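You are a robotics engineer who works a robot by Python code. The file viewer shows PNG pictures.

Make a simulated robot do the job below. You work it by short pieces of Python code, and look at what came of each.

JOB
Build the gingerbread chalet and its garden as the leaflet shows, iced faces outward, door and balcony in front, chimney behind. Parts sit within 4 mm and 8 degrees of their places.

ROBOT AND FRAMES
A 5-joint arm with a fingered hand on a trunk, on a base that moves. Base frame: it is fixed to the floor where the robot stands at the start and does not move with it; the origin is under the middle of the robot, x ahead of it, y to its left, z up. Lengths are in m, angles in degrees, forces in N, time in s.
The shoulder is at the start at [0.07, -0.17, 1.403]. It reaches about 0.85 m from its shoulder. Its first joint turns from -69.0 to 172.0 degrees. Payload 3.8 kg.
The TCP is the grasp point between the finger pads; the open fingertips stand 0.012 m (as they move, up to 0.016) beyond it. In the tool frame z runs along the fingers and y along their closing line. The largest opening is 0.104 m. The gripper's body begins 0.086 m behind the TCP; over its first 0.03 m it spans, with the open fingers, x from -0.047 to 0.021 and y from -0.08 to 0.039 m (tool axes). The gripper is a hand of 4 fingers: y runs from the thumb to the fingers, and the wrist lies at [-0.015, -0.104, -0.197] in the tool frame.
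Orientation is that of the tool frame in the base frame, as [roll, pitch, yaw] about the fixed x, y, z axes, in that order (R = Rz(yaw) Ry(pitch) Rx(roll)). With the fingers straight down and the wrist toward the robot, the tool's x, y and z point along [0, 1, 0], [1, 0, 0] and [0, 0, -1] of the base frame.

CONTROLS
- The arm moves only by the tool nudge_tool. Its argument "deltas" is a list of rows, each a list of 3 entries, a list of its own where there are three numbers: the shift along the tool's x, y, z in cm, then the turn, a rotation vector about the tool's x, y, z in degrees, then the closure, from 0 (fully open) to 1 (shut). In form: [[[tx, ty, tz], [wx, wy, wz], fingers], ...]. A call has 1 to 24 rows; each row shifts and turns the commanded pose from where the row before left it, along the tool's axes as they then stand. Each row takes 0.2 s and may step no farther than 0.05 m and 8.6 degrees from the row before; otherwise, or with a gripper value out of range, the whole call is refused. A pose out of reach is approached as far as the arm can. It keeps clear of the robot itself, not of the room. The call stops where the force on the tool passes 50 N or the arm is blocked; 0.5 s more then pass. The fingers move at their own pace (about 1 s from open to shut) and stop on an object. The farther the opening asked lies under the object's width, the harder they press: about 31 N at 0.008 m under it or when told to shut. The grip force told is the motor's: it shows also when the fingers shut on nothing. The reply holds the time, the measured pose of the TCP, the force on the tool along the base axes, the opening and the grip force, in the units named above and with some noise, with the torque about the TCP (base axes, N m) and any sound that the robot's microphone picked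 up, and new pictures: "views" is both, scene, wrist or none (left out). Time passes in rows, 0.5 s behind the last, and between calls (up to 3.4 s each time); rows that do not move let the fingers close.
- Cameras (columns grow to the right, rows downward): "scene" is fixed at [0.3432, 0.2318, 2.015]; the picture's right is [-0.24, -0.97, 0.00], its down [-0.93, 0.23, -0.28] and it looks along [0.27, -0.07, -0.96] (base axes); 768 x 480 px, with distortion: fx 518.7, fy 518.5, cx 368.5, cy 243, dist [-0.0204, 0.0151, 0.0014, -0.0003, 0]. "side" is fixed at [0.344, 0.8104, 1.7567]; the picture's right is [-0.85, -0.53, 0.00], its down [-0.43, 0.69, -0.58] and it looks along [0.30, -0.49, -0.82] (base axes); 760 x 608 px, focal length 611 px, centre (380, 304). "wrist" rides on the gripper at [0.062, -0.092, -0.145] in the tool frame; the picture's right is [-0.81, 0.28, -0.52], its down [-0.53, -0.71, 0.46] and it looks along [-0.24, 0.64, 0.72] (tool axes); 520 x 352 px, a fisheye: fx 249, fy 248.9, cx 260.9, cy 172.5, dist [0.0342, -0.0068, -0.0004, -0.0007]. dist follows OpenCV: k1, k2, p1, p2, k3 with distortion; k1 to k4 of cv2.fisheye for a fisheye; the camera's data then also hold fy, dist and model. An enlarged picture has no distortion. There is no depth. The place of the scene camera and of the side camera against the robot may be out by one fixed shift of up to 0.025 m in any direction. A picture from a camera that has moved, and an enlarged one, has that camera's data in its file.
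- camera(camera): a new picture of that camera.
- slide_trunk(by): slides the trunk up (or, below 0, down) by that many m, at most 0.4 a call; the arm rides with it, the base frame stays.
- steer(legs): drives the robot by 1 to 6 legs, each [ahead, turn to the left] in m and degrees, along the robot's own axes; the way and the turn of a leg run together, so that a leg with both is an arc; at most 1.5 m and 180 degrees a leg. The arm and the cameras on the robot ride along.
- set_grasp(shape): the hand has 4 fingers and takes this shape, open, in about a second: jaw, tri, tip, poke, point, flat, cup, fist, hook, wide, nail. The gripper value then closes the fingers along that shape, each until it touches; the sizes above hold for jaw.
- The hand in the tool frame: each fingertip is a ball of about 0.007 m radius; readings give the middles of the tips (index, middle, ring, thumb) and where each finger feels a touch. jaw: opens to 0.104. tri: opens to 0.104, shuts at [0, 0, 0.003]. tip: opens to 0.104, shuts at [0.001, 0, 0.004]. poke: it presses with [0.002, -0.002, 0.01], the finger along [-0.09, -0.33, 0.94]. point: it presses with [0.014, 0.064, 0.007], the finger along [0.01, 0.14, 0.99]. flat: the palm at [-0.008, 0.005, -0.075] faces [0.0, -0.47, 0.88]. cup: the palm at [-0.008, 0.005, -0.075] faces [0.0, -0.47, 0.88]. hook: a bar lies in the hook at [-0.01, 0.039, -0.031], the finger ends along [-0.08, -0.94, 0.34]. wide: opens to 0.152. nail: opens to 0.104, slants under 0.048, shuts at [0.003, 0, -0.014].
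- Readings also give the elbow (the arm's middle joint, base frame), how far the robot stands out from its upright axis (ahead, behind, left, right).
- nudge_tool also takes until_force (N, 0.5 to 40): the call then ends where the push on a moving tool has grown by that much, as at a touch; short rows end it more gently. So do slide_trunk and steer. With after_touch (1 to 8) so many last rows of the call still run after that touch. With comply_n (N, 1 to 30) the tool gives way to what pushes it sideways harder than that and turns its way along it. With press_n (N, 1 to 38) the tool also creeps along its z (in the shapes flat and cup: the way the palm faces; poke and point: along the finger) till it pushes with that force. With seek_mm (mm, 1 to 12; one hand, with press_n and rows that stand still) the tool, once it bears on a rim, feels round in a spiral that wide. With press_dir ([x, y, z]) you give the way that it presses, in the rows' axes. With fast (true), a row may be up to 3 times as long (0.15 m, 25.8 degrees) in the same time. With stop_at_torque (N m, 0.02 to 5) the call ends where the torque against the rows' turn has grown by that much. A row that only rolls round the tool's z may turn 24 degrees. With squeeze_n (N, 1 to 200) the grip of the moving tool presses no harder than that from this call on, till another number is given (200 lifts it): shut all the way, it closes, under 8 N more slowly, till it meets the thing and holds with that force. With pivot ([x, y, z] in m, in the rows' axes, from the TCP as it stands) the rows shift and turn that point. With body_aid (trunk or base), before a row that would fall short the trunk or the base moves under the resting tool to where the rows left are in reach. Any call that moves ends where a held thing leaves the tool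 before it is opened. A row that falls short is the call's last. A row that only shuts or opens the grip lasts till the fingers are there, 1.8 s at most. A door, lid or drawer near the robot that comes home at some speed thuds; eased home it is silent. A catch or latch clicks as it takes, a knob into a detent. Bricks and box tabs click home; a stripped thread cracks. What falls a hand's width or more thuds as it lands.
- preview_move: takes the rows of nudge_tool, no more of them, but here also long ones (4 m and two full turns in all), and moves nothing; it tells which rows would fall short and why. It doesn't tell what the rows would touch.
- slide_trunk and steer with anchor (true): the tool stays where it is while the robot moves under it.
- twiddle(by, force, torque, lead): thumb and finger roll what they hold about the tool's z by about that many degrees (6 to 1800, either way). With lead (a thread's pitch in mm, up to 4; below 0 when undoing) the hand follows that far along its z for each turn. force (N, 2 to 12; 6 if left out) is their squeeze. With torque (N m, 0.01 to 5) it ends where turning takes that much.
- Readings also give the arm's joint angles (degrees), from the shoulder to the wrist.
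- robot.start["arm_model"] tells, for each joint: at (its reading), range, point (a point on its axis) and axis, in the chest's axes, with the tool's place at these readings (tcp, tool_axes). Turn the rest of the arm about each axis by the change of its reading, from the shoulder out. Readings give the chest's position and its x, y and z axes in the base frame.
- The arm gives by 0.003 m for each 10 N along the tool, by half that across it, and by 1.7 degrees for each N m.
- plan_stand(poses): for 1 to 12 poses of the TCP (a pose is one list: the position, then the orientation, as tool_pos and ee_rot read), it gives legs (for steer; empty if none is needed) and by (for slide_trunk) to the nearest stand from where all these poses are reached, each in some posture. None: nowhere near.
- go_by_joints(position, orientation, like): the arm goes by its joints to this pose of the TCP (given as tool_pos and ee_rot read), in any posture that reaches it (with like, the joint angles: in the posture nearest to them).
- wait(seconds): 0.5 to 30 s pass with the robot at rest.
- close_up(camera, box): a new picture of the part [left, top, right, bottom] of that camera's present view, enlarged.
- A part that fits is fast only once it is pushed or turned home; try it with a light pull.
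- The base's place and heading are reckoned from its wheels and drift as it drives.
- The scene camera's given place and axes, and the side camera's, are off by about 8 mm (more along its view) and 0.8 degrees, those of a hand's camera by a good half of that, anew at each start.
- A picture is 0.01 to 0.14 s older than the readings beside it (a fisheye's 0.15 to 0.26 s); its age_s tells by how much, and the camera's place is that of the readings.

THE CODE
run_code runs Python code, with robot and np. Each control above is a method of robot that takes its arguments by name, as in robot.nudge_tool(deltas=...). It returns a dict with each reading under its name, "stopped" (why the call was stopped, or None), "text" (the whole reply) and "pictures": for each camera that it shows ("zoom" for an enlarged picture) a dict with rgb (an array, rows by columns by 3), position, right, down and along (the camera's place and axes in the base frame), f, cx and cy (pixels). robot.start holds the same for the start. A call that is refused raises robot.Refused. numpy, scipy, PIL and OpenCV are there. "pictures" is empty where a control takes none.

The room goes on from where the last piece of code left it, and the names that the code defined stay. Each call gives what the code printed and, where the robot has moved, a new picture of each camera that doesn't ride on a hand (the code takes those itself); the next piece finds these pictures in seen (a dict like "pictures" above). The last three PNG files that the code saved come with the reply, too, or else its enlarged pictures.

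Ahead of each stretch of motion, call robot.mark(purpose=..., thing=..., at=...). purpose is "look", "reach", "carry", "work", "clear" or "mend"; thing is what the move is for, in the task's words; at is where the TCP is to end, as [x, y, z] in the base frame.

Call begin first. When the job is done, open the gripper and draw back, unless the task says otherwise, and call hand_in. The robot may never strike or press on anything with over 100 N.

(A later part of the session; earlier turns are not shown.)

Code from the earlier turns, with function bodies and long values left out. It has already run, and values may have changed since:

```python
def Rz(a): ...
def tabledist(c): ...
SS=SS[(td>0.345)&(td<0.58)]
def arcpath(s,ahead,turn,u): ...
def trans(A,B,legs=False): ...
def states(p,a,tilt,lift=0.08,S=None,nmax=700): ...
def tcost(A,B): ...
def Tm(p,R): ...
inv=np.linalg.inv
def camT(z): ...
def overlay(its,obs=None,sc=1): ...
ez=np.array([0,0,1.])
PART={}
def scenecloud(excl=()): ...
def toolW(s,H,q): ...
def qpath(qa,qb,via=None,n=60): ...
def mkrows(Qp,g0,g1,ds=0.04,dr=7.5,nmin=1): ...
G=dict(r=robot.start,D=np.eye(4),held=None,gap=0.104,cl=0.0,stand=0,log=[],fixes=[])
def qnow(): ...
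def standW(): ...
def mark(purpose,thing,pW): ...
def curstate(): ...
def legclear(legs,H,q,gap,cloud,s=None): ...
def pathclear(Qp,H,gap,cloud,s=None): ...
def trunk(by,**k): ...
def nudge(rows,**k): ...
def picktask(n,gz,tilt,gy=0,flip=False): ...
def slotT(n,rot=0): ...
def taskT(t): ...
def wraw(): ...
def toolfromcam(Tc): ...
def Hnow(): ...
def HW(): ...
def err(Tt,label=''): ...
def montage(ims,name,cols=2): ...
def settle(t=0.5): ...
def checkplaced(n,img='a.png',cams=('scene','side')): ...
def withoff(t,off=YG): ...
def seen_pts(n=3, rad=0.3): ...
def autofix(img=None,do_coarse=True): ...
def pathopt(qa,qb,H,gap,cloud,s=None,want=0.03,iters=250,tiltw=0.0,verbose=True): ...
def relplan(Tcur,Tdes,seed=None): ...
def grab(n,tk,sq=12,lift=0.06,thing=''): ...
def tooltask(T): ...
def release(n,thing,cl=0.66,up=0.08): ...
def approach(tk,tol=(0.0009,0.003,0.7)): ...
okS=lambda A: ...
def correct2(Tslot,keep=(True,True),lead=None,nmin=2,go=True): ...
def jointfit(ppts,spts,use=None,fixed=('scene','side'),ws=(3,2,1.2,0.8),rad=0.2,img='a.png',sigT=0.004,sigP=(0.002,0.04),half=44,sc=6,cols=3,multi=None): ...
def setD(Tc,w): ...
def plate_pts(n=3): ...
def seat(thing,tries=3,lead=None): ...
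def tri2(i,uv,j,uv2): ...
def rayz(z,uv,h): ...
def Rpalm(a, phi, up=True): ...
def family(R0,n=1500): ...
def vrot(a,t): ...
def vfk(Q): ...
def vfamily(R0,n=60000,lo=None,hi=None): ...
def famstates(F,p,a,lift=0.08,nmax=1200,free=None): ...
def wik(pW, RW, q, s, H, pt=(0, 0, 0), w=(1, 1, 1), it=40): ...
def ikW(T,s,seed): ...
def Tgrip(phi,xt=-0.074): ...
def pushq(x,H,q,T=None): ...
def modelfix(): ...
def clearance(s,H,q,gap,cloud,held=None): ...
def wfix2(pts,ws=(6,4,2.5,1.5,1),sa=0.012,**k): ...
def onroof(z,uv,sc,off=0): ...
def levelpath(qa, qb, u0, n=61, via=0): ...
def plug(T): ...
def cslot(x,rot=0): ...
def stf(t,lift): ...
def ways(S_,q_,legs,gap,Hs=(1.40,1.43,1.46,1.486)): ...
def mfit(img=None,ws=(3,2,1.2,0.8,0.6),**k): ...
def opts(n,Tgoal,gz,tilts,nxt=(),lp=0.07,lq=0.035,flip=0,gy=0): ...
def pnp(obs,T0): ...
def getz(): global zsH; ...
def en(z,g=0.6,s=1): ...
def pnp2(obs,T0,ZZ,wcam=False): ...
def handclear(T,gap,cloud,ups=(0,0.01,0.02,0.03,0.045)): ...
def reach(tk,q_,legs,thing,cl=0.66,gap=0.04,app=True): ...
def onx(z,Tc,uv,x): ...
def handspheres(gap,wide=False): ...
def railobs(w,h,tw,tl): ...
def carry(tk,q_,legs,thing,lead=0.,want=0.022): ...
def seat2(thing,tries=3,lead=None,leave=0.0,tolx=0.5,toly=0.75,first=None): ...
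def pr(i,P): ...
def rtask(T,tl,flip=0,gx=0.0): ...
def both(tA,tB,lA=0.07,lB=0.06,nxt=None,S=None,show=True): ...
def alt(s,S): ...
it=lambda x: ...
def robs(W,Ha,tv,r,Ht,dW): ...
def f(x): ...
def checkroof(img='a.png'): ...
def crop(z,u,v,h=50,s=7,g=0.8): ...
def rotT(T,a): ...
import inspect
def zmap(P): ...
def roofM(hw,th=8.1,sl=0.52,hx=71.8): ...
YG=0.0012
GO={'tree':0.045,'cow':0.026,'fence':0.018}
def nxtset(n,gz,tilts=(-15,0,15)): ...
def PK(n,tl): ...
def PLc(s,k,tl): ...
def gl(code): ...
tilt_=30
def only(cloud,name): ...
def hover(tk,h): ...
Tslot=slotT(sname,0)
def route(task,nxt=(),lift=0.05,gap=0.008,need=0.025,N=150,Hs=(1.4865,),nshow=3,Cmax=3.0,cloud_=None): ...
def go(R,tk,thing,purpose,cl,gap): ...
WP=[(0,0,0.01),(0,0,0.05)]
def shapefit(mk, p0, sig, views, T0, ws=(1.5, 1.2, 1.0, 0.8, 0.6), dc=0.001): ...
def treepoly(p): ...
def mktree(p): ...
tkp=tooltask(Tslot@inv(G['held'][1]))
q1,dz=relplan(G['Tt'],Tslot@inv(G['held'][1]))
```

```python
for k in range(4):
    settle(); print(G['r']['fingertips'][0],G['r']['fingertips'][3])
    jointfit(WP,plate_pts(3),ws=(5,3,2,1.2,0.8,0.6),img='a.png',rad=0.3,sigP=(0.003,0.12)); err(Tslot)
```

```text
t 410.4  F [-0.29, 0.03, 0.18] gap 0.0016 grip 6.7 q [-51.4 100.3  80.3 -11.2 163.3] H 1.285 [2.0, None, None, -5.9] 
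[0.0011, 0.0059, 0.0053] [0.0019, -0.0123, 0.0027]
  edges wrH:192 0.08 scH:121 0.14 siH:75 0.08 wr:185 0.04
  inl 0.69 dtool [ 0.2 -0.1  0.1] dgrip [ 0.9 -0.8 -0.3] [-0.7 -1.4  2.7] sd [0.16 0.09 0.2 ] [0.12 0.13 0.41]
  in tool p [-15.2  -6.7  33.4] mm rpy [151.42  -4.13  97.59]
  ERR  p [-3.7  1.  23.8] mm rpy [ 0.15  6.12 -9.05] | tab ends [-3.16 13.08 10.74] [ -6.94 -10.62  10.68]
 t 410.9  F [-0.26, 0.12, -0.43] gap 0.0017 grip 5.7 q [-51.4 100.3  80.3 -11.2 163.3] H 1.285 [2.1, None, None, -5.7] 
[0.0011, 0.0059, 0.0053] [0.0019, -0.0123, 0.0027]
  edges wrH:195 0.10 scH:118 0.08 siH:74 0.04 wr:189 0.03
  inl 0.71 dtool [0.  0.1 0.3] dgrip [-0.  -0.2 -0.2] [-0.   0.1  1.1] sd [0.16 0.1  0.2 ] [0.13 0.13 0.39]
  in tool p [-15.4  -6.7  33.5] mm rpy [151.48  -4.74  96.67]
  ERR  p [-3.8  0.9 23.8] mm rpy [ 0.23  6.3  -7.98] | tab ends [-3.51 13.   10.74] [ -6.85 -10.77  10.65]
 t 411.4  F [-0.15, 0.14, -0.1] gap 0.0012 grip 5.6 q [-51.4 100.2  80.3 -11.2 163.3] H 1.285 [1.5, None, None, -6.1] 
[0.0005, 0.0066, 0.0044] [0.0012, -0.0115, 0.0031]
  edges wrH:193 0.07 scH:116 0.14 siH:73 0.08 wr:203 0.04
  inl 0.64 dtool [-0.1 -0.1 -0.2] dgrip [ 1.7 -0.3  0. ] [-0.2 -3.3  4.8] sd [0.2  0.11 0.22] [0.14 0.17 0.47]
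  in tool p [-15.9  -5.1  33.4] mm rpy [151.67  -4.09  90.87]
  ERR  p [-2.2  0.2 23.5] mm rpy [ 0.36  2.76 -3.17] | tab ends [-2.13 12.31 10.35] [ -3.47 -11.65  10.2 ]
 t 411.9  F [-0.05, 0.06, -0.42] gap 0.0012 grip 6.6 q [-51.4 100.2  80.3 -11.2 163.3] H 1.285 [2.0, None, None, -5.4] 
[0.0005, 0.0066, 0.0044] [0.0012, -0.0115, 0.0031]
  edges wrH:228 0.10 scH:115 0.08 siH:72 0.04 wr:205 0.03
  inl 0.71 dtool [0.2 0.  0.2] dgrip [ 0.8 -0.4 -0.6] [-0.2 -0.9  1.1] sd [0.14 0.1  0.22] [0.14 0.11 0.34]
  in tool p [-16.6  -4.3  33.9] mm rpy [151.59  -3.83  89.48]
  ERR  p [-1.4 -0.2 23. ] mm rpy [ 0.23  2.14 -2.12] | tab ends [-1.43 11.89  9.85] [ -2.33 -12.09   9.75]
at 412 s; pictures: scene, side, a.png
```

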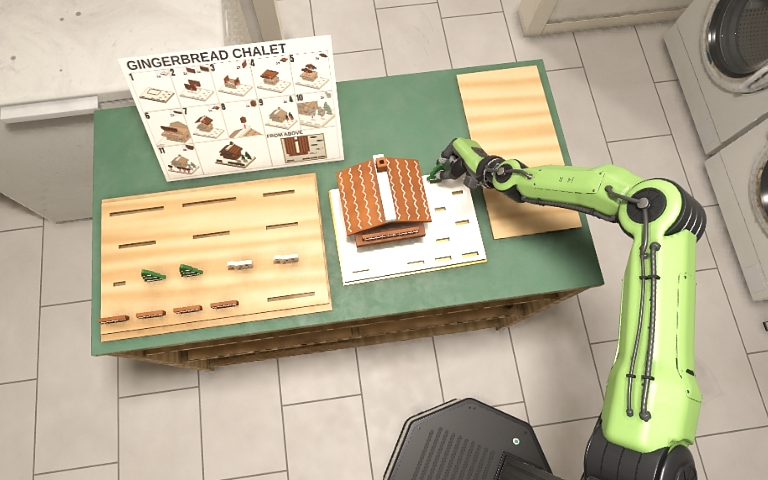

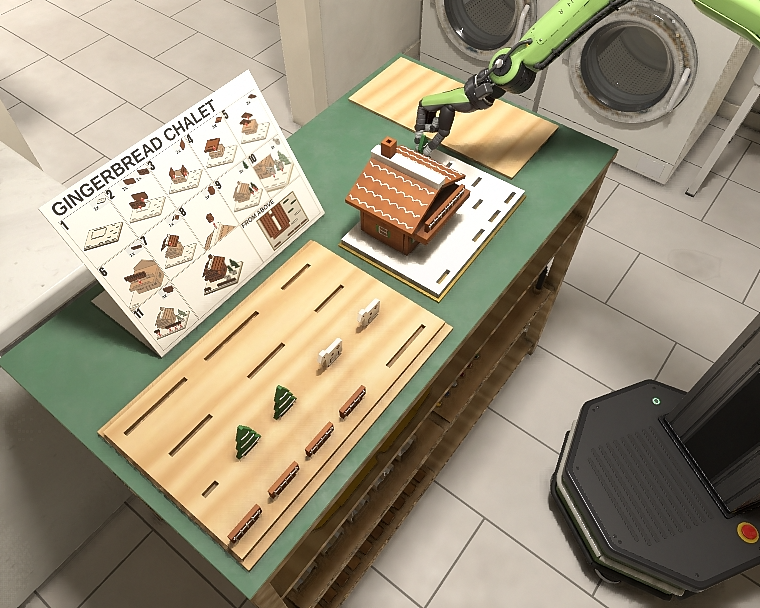

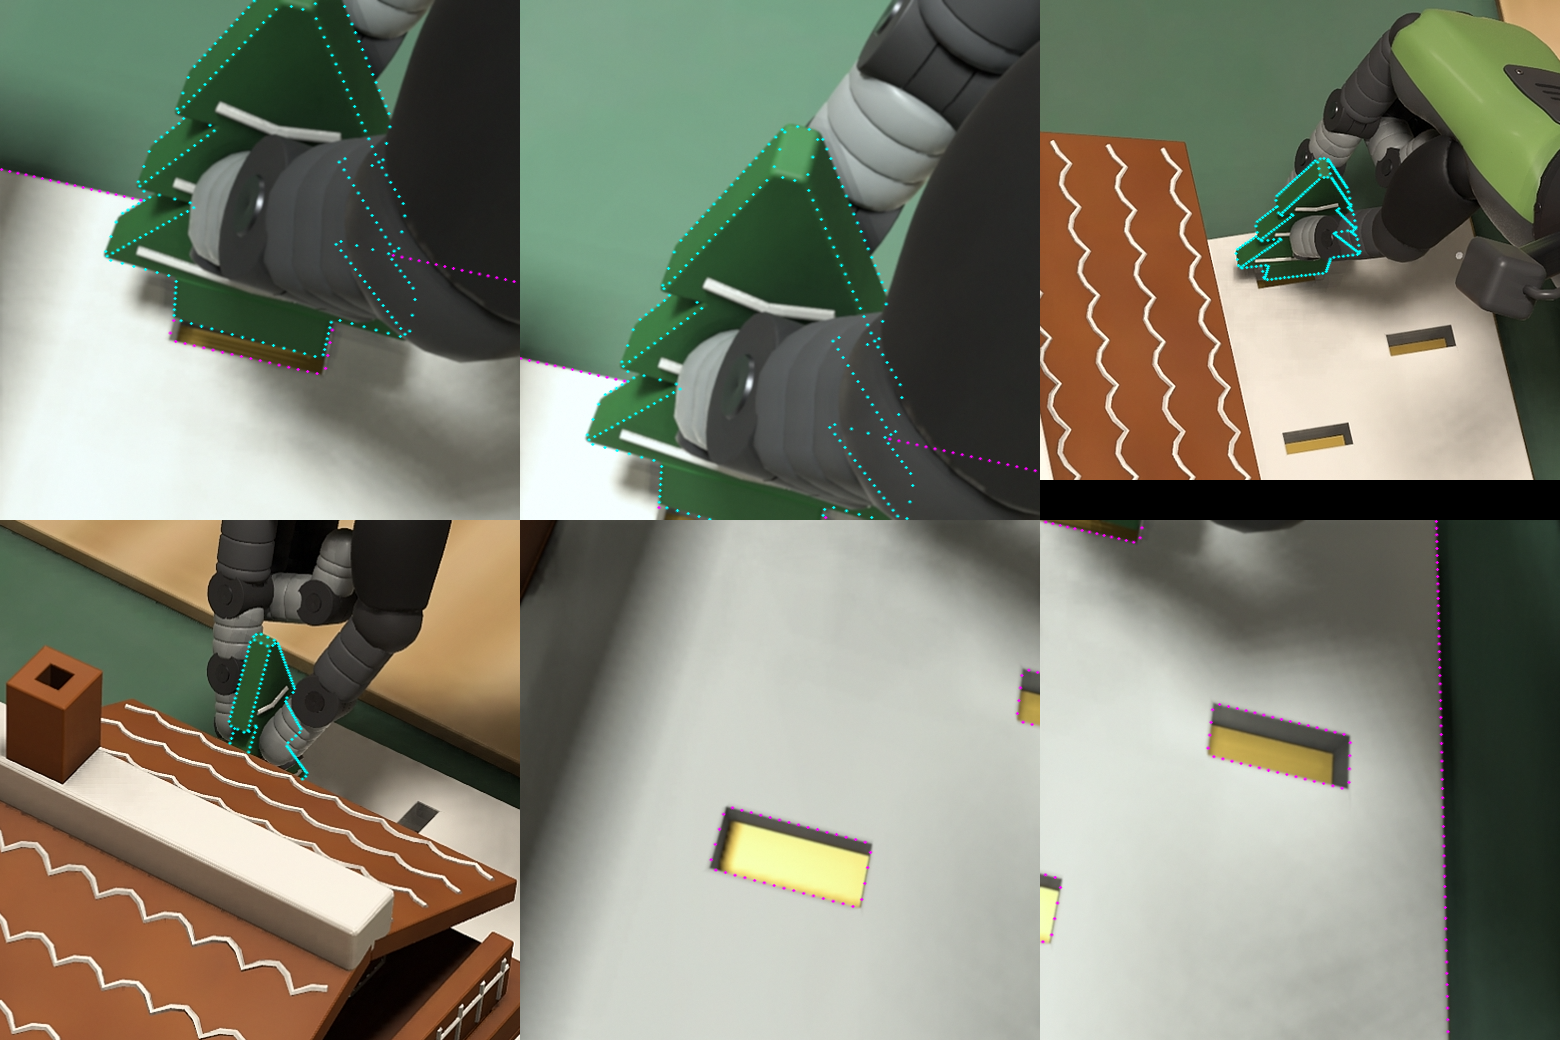

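```python
mark('carry','tree',G['Tt'][:3,3]-0.023*ez)
trunk(-0.0058); settle(); print(G['r']['fingertips'][0],G['r']['fingertips'][3])
jointfit(WP,plate_pts(3),ws=(3,2,1.2,0.8,0.6),img='a.png',rad=0.3,sigP=(0.002,0.08)); E,a,b=err(Tslot)
```

```text
t 412.5  F [0.2, -0.3, 0.0] gap 0.0012 grip 6.1 q [-51.3 100.2  80.2 -11.1 163.2] H 1.279 [1.0, None, None, -6.3] 
 t 413.0  F [0.1, 0.24, -0.15] gap 0.0012 grip 6.0 q [-51.3 100.2  80.2 -11.1 163.1] H 1.279 [1.6, None, None, -5.7] 
[0.0005, 0.0066, 0.0044] [0.0012, -0.0115, 0.0031]
  edges wrH:224 0.09 scH:108 0.07 siH:68 0.03 wr:199 0.03
  inl 0.71 dtool [-0.7  0.3  0.1] dgrip [ 0.2  0.  -0. ] [ 0.  -0.2  0.4] sd [0.14 0.1  0.21] [0.14 0.12 0.4 ]
  in tool p [-16.5  -4.2  33.9] mm rpy [151.63  -3.84  89.07]
  ERR  p [-1.  -0.2 16.7] mm rpy [ 0.26  1.99 -1.76] | tab ends [-1.13 11.84  3.6 ] [ -1.87 -12.15   3.5 ]
at 413 s; pictures: scene, side, a.png
```

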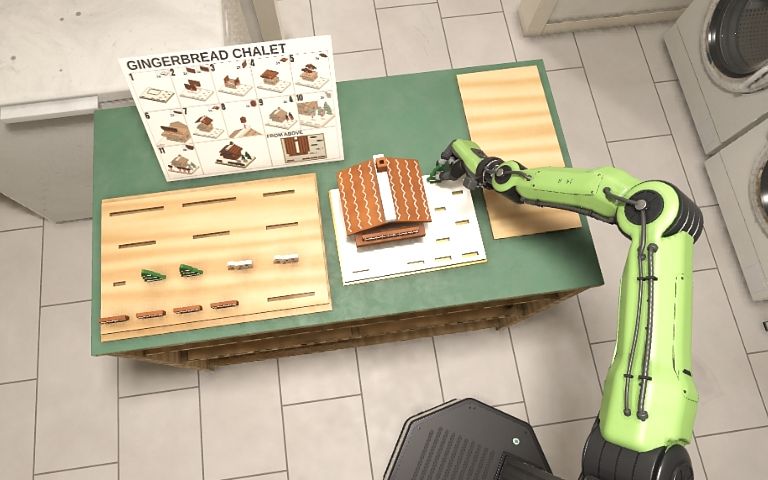

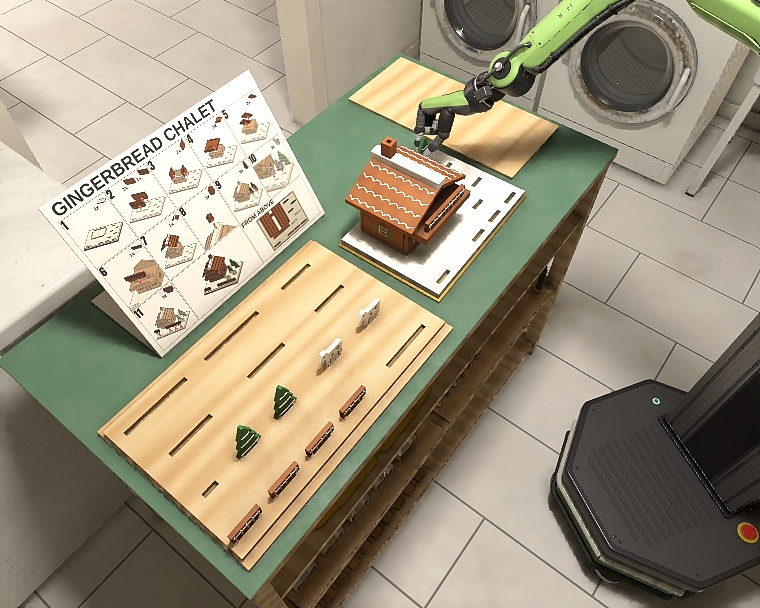

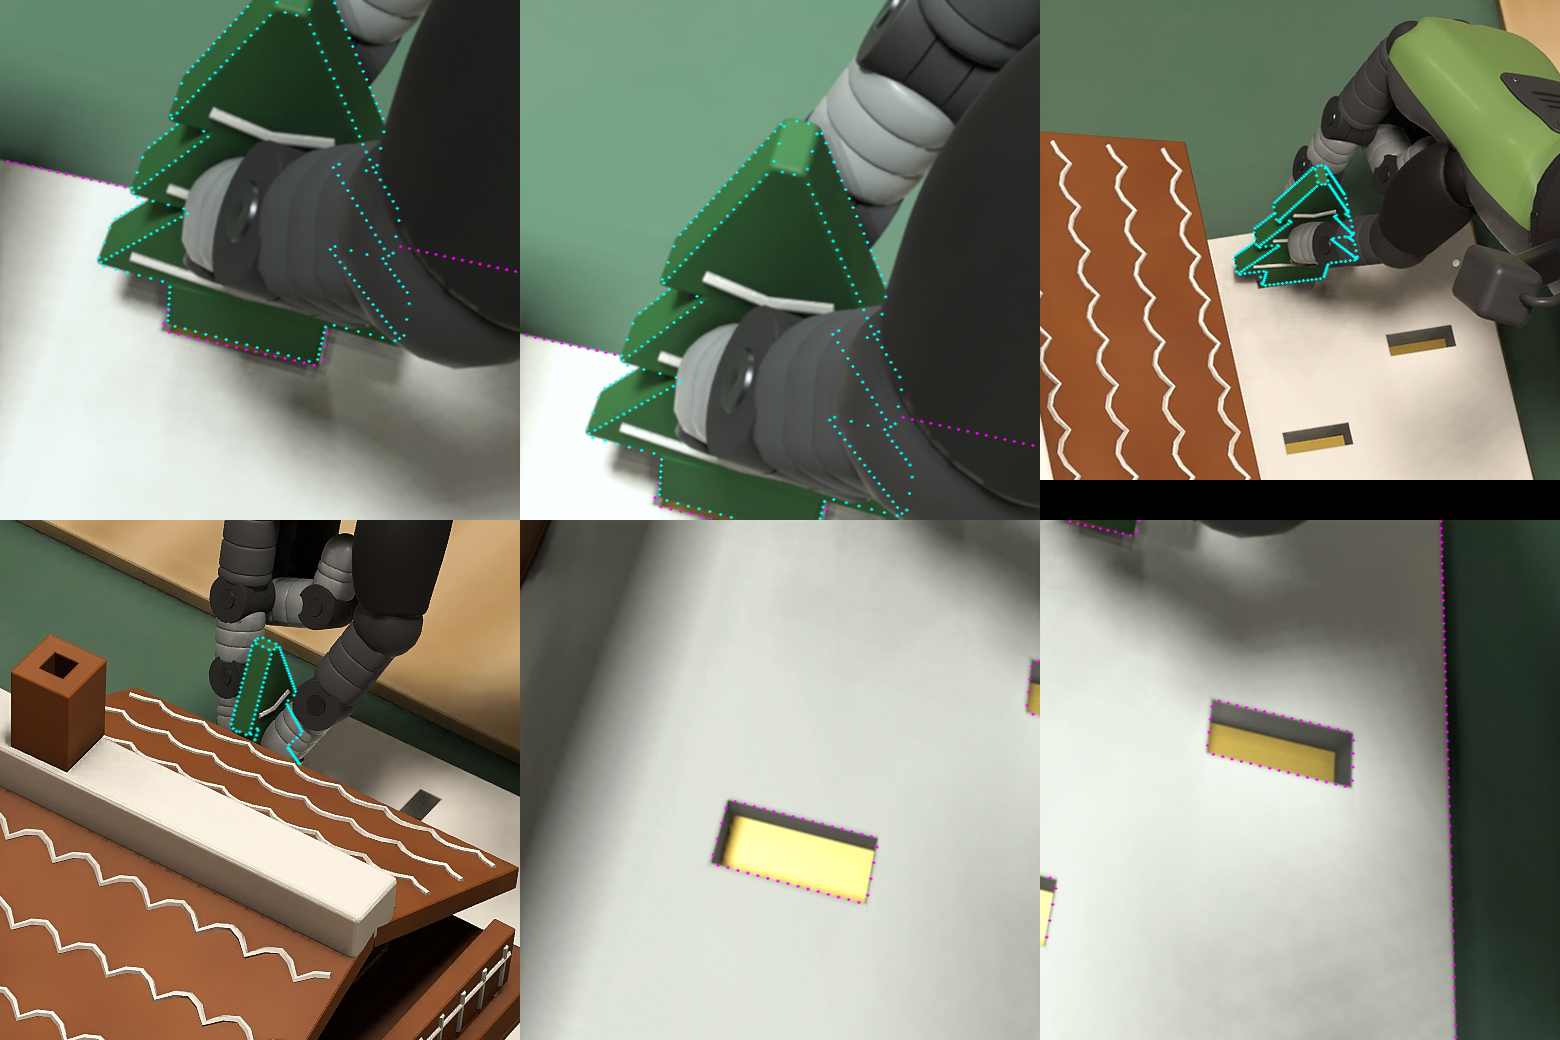

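```python
G['Tg0']=G['held'][1].copy(); USE=('plate',); SP=[]
print(correct2(Tslot,go=False))
ok=seat('tree',3); print(ok)
montage(overlay(G['its']),'a.png')
```

```text
-0.020059489198300584
  edges wrH:219 0.09 scH:110 0.08 siH:68 0.03 wr:197 0.04
  inl 0.71 dtool [ 0.  0. -0.] dgrip [-0. -0.  0.] [-0.  -0.  -0.1] sd [0.14 0.1  0.21] [0.14 0.11 0.38]
  in tool p [-16.5  -4.2  33.8] mm rpy [151.61  -3.79  89.13]
  ERR  p [-1.  -0.2 16.8] mm rpy [ 0.23  1.98 -1.85] | tab ends [-1.11 11.82  3.62] [ -1.89 -12.17   3.53]
 t 413.9  F [0.7, -0.3, -0.1] gap 0.0016 grip 5.8 q [-50.4  99.8  79.1  -8.6 161.3] H 1.279 [1.8, None, None, -5.5] 
 t 414.4  F [-0.39, -0.02, -0.13] gap 0.0016 grip 6.0 q [-50.4  99.8  79.1  -8.6 161.3] H 1.279 [2.1, None, None, -5.8] 
  edges wrH:214 0.10 scH:114 0.06 siH:71 0.03 wr:197 0.03
  inl 0.69 dtool [ 0.1 -0.5 -0.7] dgrip [ 0.3 -0.5  0.1] [-0.3 -0.3  2.7] sd [0.16 0.1  0.21] [0.14 0.14 0.41]
  in tool p [-16.9  -3.9  33.5] mm rpy [151.51  -4.83  86.65]
  ERR  p [ 1.1 -0.  20.7] mm rpy [0.03 1.73 2.64] | tab ends [ 0.11 11.94  7.46] [  1.22 -12.03   7.45]
 t 415.1  F [-0.3, 0.2, 0.8] gap 0.0016 grip 5.3 q [-51.8 100.7  80.5 -11.8 164.5] H 1.279 [1.9, None, None, -5.7] 
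 t 415.6  F [0.22, -0.12, -0.52] gap 0.0016 grip 6.0 q [-51.8 100.7  80.4 -11.8 164.6] H 1.279 [2.6, None, None, -6.0] 
  edges wrH:232 0.09 scH:117 0.09 siH:68 0.03 wr:197 0.03
  inl 0.73 dtool [ 0.   0.2 -0.1] dgrip [ 0. -0.  0.] [ 0.  -0.1  0.1] sd [0.12 0.1  0.21] [0.14 0.1  0.33]
  in tool p [-16.9  -3.8  33.5] mm rpy [151.52  -4.82  86.54]
  ERR  p [-0.3  0.  16.6] mm rpy [0.08 1.76 0.02] | tab ends [-0.7  12.07  3.46] [ -0.69 -11.93   3.43]
 t 416.3  F [0.3, 0.6, -0.3] gap 0.0016 grip 6.3 q [-51.8 100.7  80.2 -11.6 164.5] H 1.279 [2.3, None, None, -6.3] 
 t 416.8  F [0.21, -0.29, -0.14] gap 0.0016 grip 6.2 q [-51.7 100.7  80.2 -11.6 164.5] H 1.279 [2.4, None, None, -6.6] 
  edges wrH:231 0.08 scH:119 0.09 siH:71 0.03 wr:197 0.03
  inl 0.75 dtool [-0.2 -0.8 -0.1] dgrip [-0.1  0.  -0.1] [ 0.   0.2 -0.1] sd [0.12 0.1  0.21] [0.14 0.1  0.32]
  in tool p [-16.9  -3.9  33.5] mm rpy [151.54  -4.95  86.69]
  ERR  p [ 0.7  0.  17.4] mm rpy [0.22 1.83 0.03] | tab ends [ 0.25 12.06  4.26] [  0.26 -11.94   4.17]
 t 418.8 STOP the force on the tool changed by as much as was asked; the commanded pose is now the measured one F [-0.3, 0.6, 1.9] gap 0.0017 grip 6.3 q [-51.8 100.8  79.9 -11.3 164.7] H 1.261 [1.7, None, None, -6.2] 
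  sank 18.0 of 17.4 mm
  edges wrH:211 0.08 scH:107 0.08 siH:42 0.04 wr:176 0.03
  inl 0.73 dtool [ 0.2  1.  -0.3] dgrip [-0.9  0.   0.3] [-0.   1.7  0.8] sd [0.24 0.12 0.23] [0.16 0.2  0.54]
  in tool p [-16.8  -4.8  33.2] mm rpy [151.51  -6.82  86.85]
  ERR  p [ 0.7 -0.5  0.4] mm rpy [0.2  3.56 0.76] | tab ends [ -0.28  11.5  -12.74] [  0.04 -12.5  -12.83]
True
at 419 s; pictures: scene, side, z.png, a.png
```

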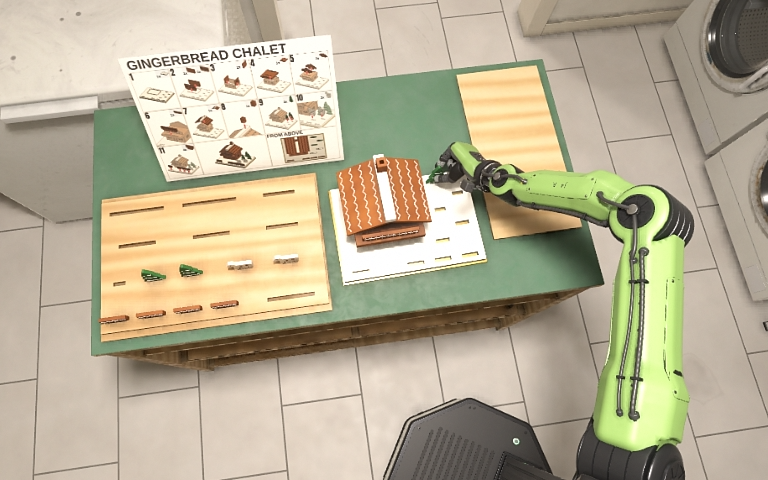

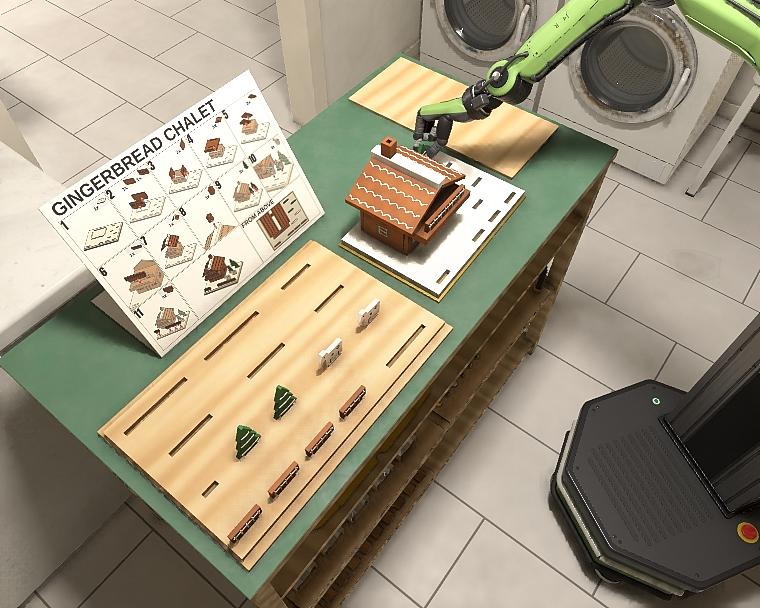

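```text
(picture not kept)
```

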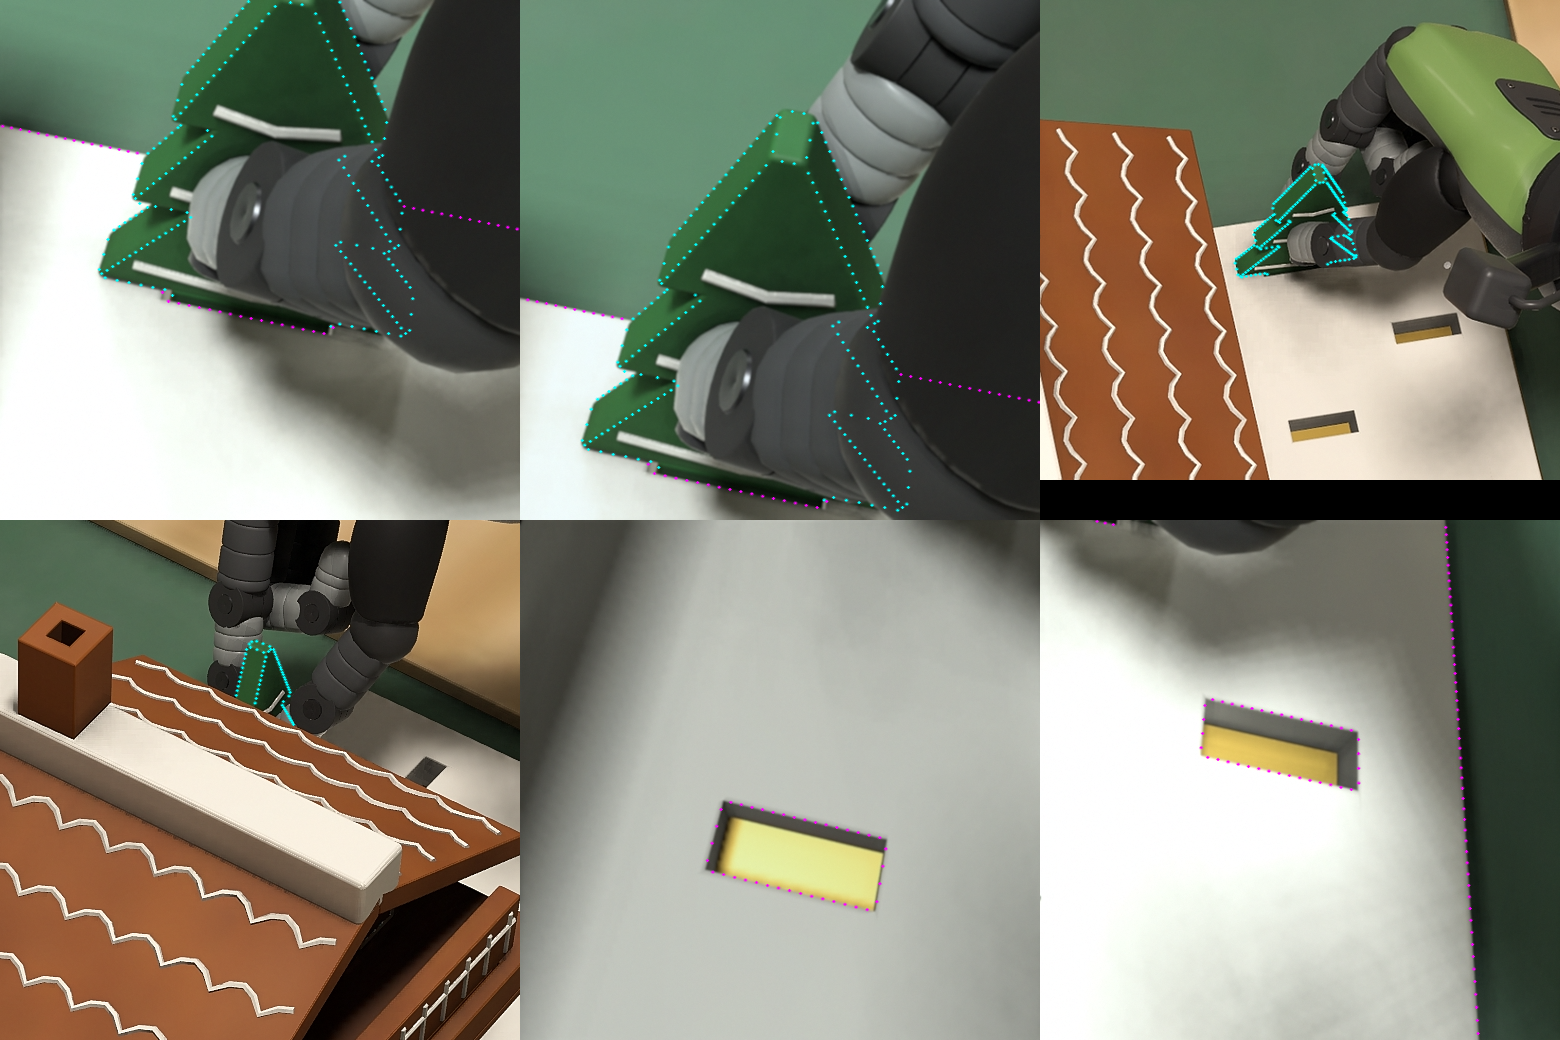

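```python
Tp_=G['Tp'].copy()
release('t1','tree',cl=0.72,up=0.2); PART['t1']['T']=Tp_
n='t2'; sname='s_tree3'
tk=withoff(picktask(n,GO['tree'],tilt_,gy=-0.002),YG)
RR=route(tk,[PLc(sname,'tree',tilt_),PK('t3',tilt_)],lift=0.08,gap=0.03,N=300,Hs=(1.44,1.4865))
```

```text
t 420.3  F [-0.28, -0.05, 0.4] gap 0.0295 grip 0.1 q [-51.8 100.8  80.  -11.4 164.6] H 1.261  
  18.7 (best 18.7) drive first H 1.4865 [ 0.114  0.277 87.065] [-29.  55.  95. -54. 137.] Hp 1.397 C 1.2 [[0.345, 35.0]] (np.float64(0.077), 'hand-chim', 0.396) (np.float64(0.052), 'hand-t2')
  18.8 (best 18.7) drive first H 1.4865 [ 0.127  0.289 84.565] [-29.  55. 100. -58. 135.] Hp 1.382 C 1.5 [[0.36, 32.5]] (np.float64(0.078), 'hand-chim', 0.385) (np.float64(0.066), 'hand-t2')
  18.8 (best 18.7) drive first H 1.4865 [ 0.121  0.283 84.   ] [-25.  53.  98. -57. 131.] Hp 1.387 C 1.5 [[0.3516, 30.46]] (np.float64(0.078), 'hand-chim', 0.381) (np.float64(0.06), 'hand-t2')
at 420 s; pictures: scene, side
```

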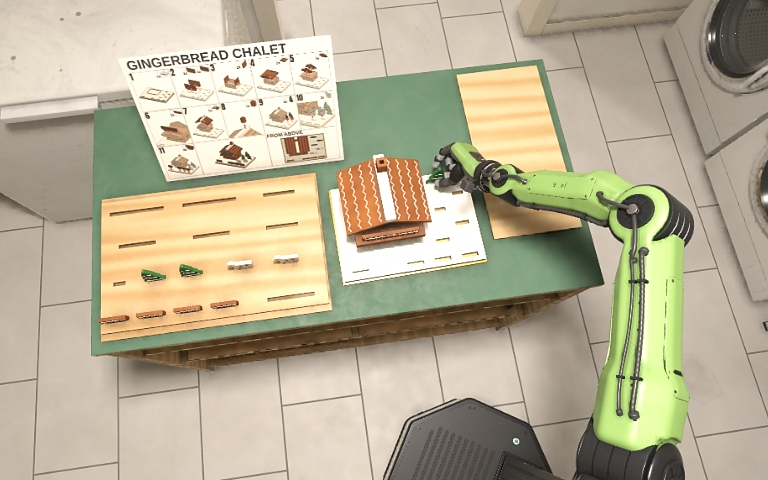

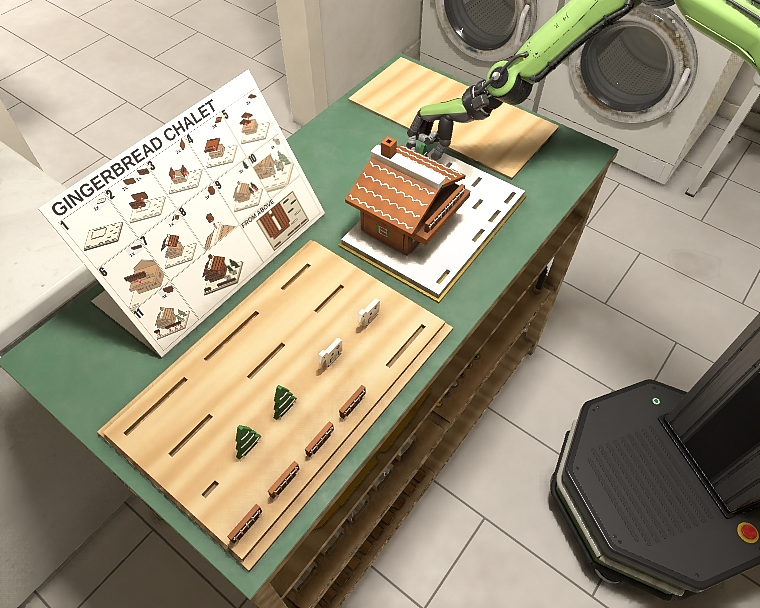

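```python
def fetch(R,tk,thing,prev=None,cl=0.70,gap=0.035):
    if abs(R['H']-Hnow())>0.003: trunk(R['H']-Hnow())
    if prev: checkplaced(prev,'b.png')
    if R['mode']=='arm':
        go(R,tk,thing,'reach',cl,gap); settle(); autofix()
    else: reach(tk,R['q'],R['legs'],thing,cl=cl,gap=gap,app=False)
fetch(RR[0],tk,'tree','t1')
hover(tk,0.05); autofix('a.png',False)
```

```text
t 423.2  F [0.5, 0.0, 0.4] gap 0.0295 grip 0.1 q [-51.9 100.8  80.3 -11.6 164.6] H 1.487  
  edges sc:98 0.13 si:40 0.08
  PLACED t1 p [ 1.  -0.5  1. ] mm rpy [-0.27 -0.83  2.1 ] sd [0.24 0.23 0.41] [0.32 0.23 0.5 ]
 t 425.6  F [1.1, -0.1, 0.0] gap 0.0295 grip 0.0 q [-52.  100.8  80.1 -11.5 164.7] H 1.487  
 stand [ 0.1125  0.2707 87.0197]
Traceback (most recent call last):
  File "code221", line 7, in <module>
    fetch(RR[0],tk,'tree','t1')
    ~~~~~^^^^^^^^^^^^^^^^^^^^^^
  File "code221", line 6, in fetch
    else: reach(tk,R['q'],R['legs'],thing,cl=cl,gap=gap,app=False)
          ~~~~~^^^^^^^^^^^^^^^^^^^^^^^^^^^^^^^^^^^^^^^^^^^^^^^^^^^
  File "code150", line 3, in reach
    if legs: steer(legs); autofix()
                          ~~~~~~~^^
ValueError: need at least one array to concatenate
at 426 s; pictures: scene, side, b.png
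```

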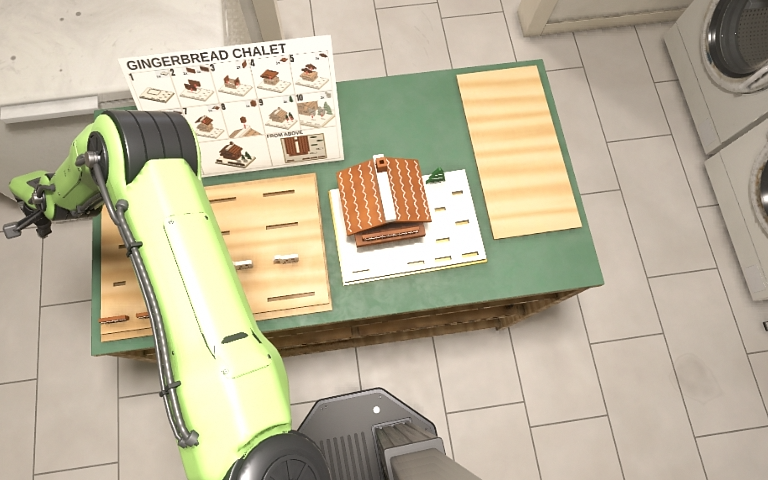

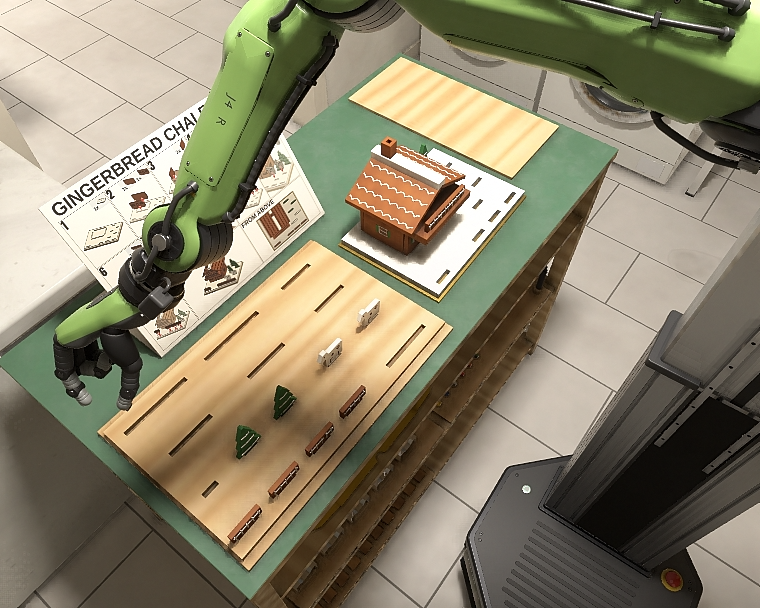

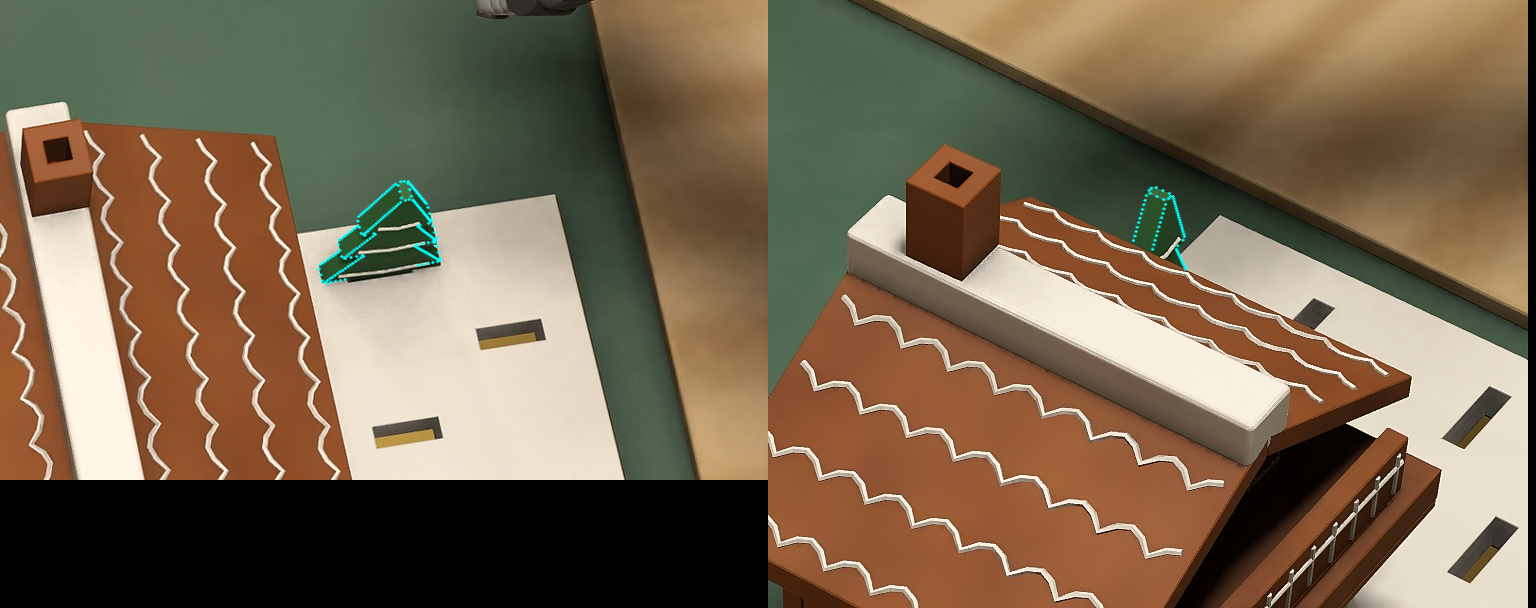

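```python
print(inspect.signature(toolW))
w=wraw(); G['Tt']=toolfromcam(G['D']@camT(w)); R=RR[0]
q1,dz=relplan(G['Tt'],taskT(tk),R['q']); cloud=scenecloud(); print(q1,dz)
Qp=pathopt(qnow(),q1,HW(),0.035,cloud,want=0.03); assert pathclear(Qp,HW(),0.035,cloud)[0]>0.025
r=nudge(mkrows(Qp,G['cl'],0.70)); settle(); autofix()
E=inv(Tm(tk['p'],Rz(tk['a'])))@G['Tt']; print('  off',(E[:3,3]*1000).round(1)); autofix('a.png',False)
```

```text
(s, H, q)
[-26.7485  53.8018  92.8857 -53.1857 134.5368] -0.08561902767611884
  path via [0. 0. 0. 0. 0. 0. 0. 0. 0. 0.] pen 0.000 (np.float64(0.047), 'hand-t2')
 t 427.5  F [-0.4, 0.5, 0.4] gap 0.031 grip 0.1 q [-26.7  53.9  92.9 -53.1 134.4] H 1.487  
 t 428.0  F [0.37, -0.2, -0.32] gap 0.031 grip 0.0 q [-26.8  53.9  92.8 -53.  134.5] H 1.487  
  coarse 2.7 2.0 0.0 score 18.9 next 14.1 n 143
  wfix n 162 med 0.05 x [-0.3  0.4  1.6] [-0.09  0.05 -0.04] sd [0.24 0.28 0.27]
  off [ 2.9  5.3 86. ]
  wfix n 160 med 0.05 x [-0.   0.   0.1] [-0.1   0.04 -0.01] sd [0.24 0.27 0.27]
at 428 s; pictures: scene, side, a.png
```

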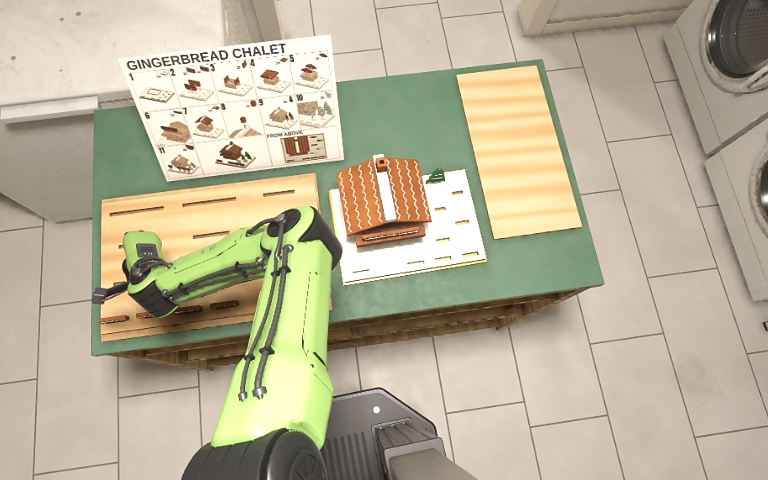

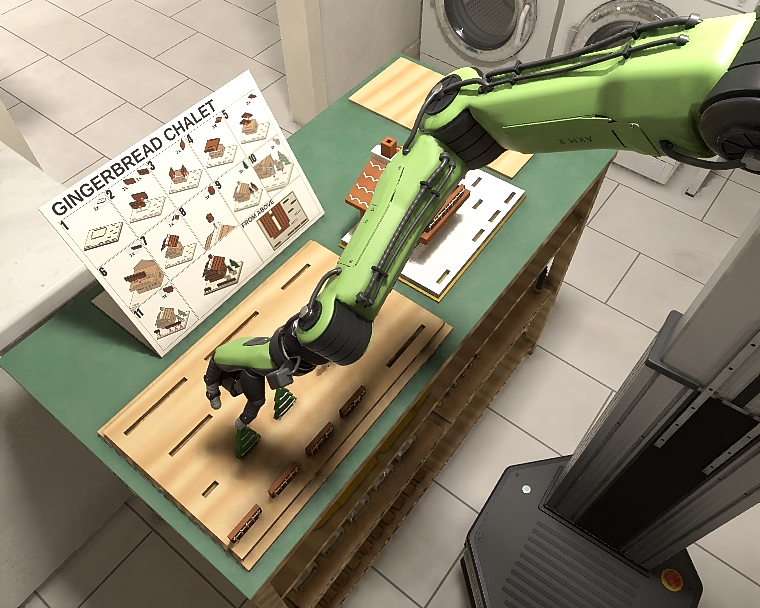

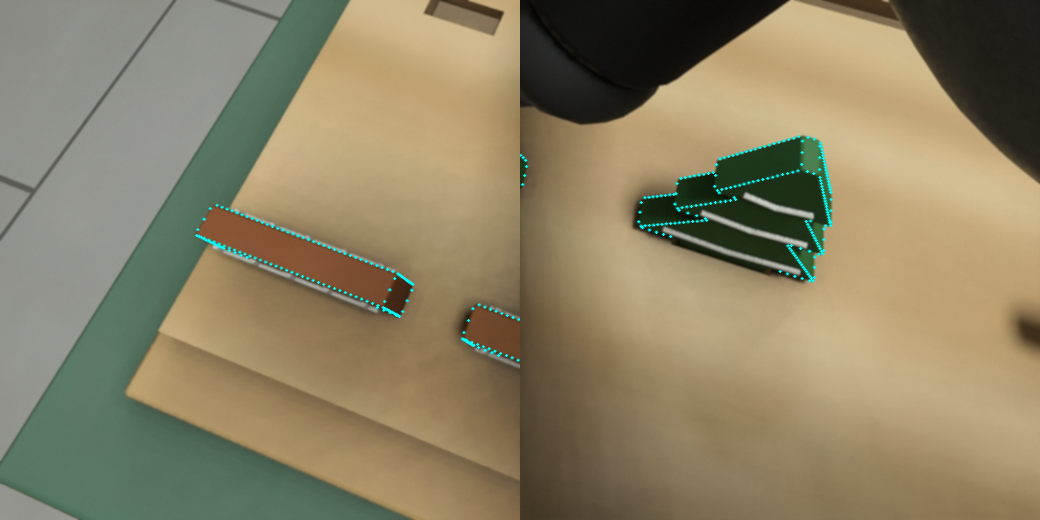

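```python
approach(tk)
ok=grab(n,tk,5,0.0,'tree'); print(ok); G['Tg0']=G['held'][1].copy()
def route(task,nxt=(),lift=0.05,gap=0.008,need=0.025,N=400,Hs=(1.4865,),nshow=3,Cmax=3.0,wd=6,wH=6):
    cl=scenecloud(); s0=standW(); q0=qnow()
    a_,t_=np.meshgrid(np.arange(-0.9,0.9,0.015),np.arange(-80,81,2.5)); a_=a_.ravel(); t_=t_.ravel(); a_[np.abs(a_)<0.005]=0
    S=np.vstack([SS,arcpath(s0[None],a_,t_,1.),s0[None]]); td=tabledist(S[:,:2]); S=S[(td>0.355)&(td<0.6)&(S[:,0]<0.3)&(S[:,0]>-0.1)]
    A=states(task['p'],task['a'],task['tilt'],lift,S=S,nmax=3000); k=okS(A)&(A['C']<Cmax); A={n:(v[k] if n in 'S q H C G'.split() else v) for n,v in A.items()}
    c=tcost(curstate(),A)[0]+A['C']
    if nxt:
        sq=list(nxt); val=sq[-1]['C'].copy()
        for X,Y in zip(sq[-2::-1],sq[:0:-1]): val=(tcost(X,Y)+val[None]).min(1)+X['C']
        c=c+(tcost(A,sq[0])+val[None]).min(1)
    p0=toolW(s0,1.4,q0)[:3,3]; cand=[]
    for i in np.argsort(c)[:1500]:
        p1=toolW(A['S'][i],1.4,A['q'][i])[:3,3]; d0=np.linalg.norm(p1-p0)
        for mode,pm in (('drive',toolW(A['S'][i],1.4,q0)[:3,3]),('arm',toolW(s0,1.4,A['q'][i])[:3,3])):
            det=np.linalg.norm(pm-p0)+np.linalg.norm(p1-pm)-d0
            for H in Hs:
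                if H>A['H'][i]+0.02: cand.append((c[i]+wd*det+wH*(2*H-Hnow()-A['H'][i]-abs(Hnow()-A['H'][i])),i,mode,H,det))
    cand.sort(); out=[]
    for cc,i,mode,H,det in cand[:N]:
        S_,q_=A['S'][i],A['q'][i]; legs=trans(s0[None],S_[None],True)
        if mode=='arm' and not legs: continue
        a=legclear(legs,H,q0 if mode=='drive' else q_,gap,cl) if legs else (1,'',1)
        if a[0]<need or a[2]<0.35: continue
        b=pathclear(qpath(q0,q_),H,gap,cl,S_) if mode=='drive' else pathclear(qpath(q0,q_),H,gap,cl)
        if b[0]<need: continue
        out.append(dict(c=cc,S=S_,q=q_,Hp=A['H'][i],H=H,legs=legs,mode=mode))
        print('  %.1f (best %.1f)'%(cc,cand[0][0]),mode,'first H',H,S_.round(3),q_.round(0),'Hp %.3f C %.1f det %.2f'%(A['H'][i],A['C'][i],det),legs,'%.3f %s'%a[:2],'%.3f %s'%b)
        if len(out)>=nshow: break
    return out
Tslot=slotT(sname,0); tkp=tooltask(Tslot@inv(G['held'][1]))
RR=route(tkp,[PK('t3',tilt_)],N=800)
```

```text
off across 2.9 along 5.3 up 86.1 mm, turn 0.24
 t 428.9  F [0.7, 0.4, 0.3] gap 0.031 grip 0.0 q [-28.7  55.3  95.  -54.1 136.6] H 1.487  
 t 435.1  F [0.2, -0.2, -0.4] gap 0.031 grip 0.0 q [-28.3  54.8  94.7 -54.3 136.4] H 1.395  
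 t 437.0  F [-0.06, -0.11, 0.37] gap 0.0007 grip 4.5 q [-28.3  54.8  94.6 -54.3 136.3] H 1.395 [4.3, None, None, -3.8] 
  tips [[0.0009, 0.0084, 0.0053], [-0.0082, -0.0036, -0.0519], [-0.0249, -0.0066, -0.0602], [-0.0002, -0.0089, 0.0032]]
True
  14.4 (best 13.6) arm first H 1.4865 [-0.01  -0.135 59.479] [-49.  94.  93. -24. 160.] Hp 1.294 C 1.0 det 0.20 [[-0.435, -27.5]] 0.027 part-chim 0.057 part-t3
  15.3 (best 13.6) arm first H 1.4865 [-0.003 -0.185 64.479] [-52.  94.  94. -28. 165.] Hp 1.300 C 1.7 det 0.18 [[-0.48, -22.5]] 0.026 part-roof 0.057 part-t3
  15.4 (best 13.6) arm first H 1.4865 [-0.009 -0.167 61.979] [-51.  96.  93. -27. 165.] Hp 1.292 C 1.6 det 0.21 [[-0.465, -25.0]] 0.028 part-chim 0.057 part-t3
at 437 s; pictures: scene, side
```

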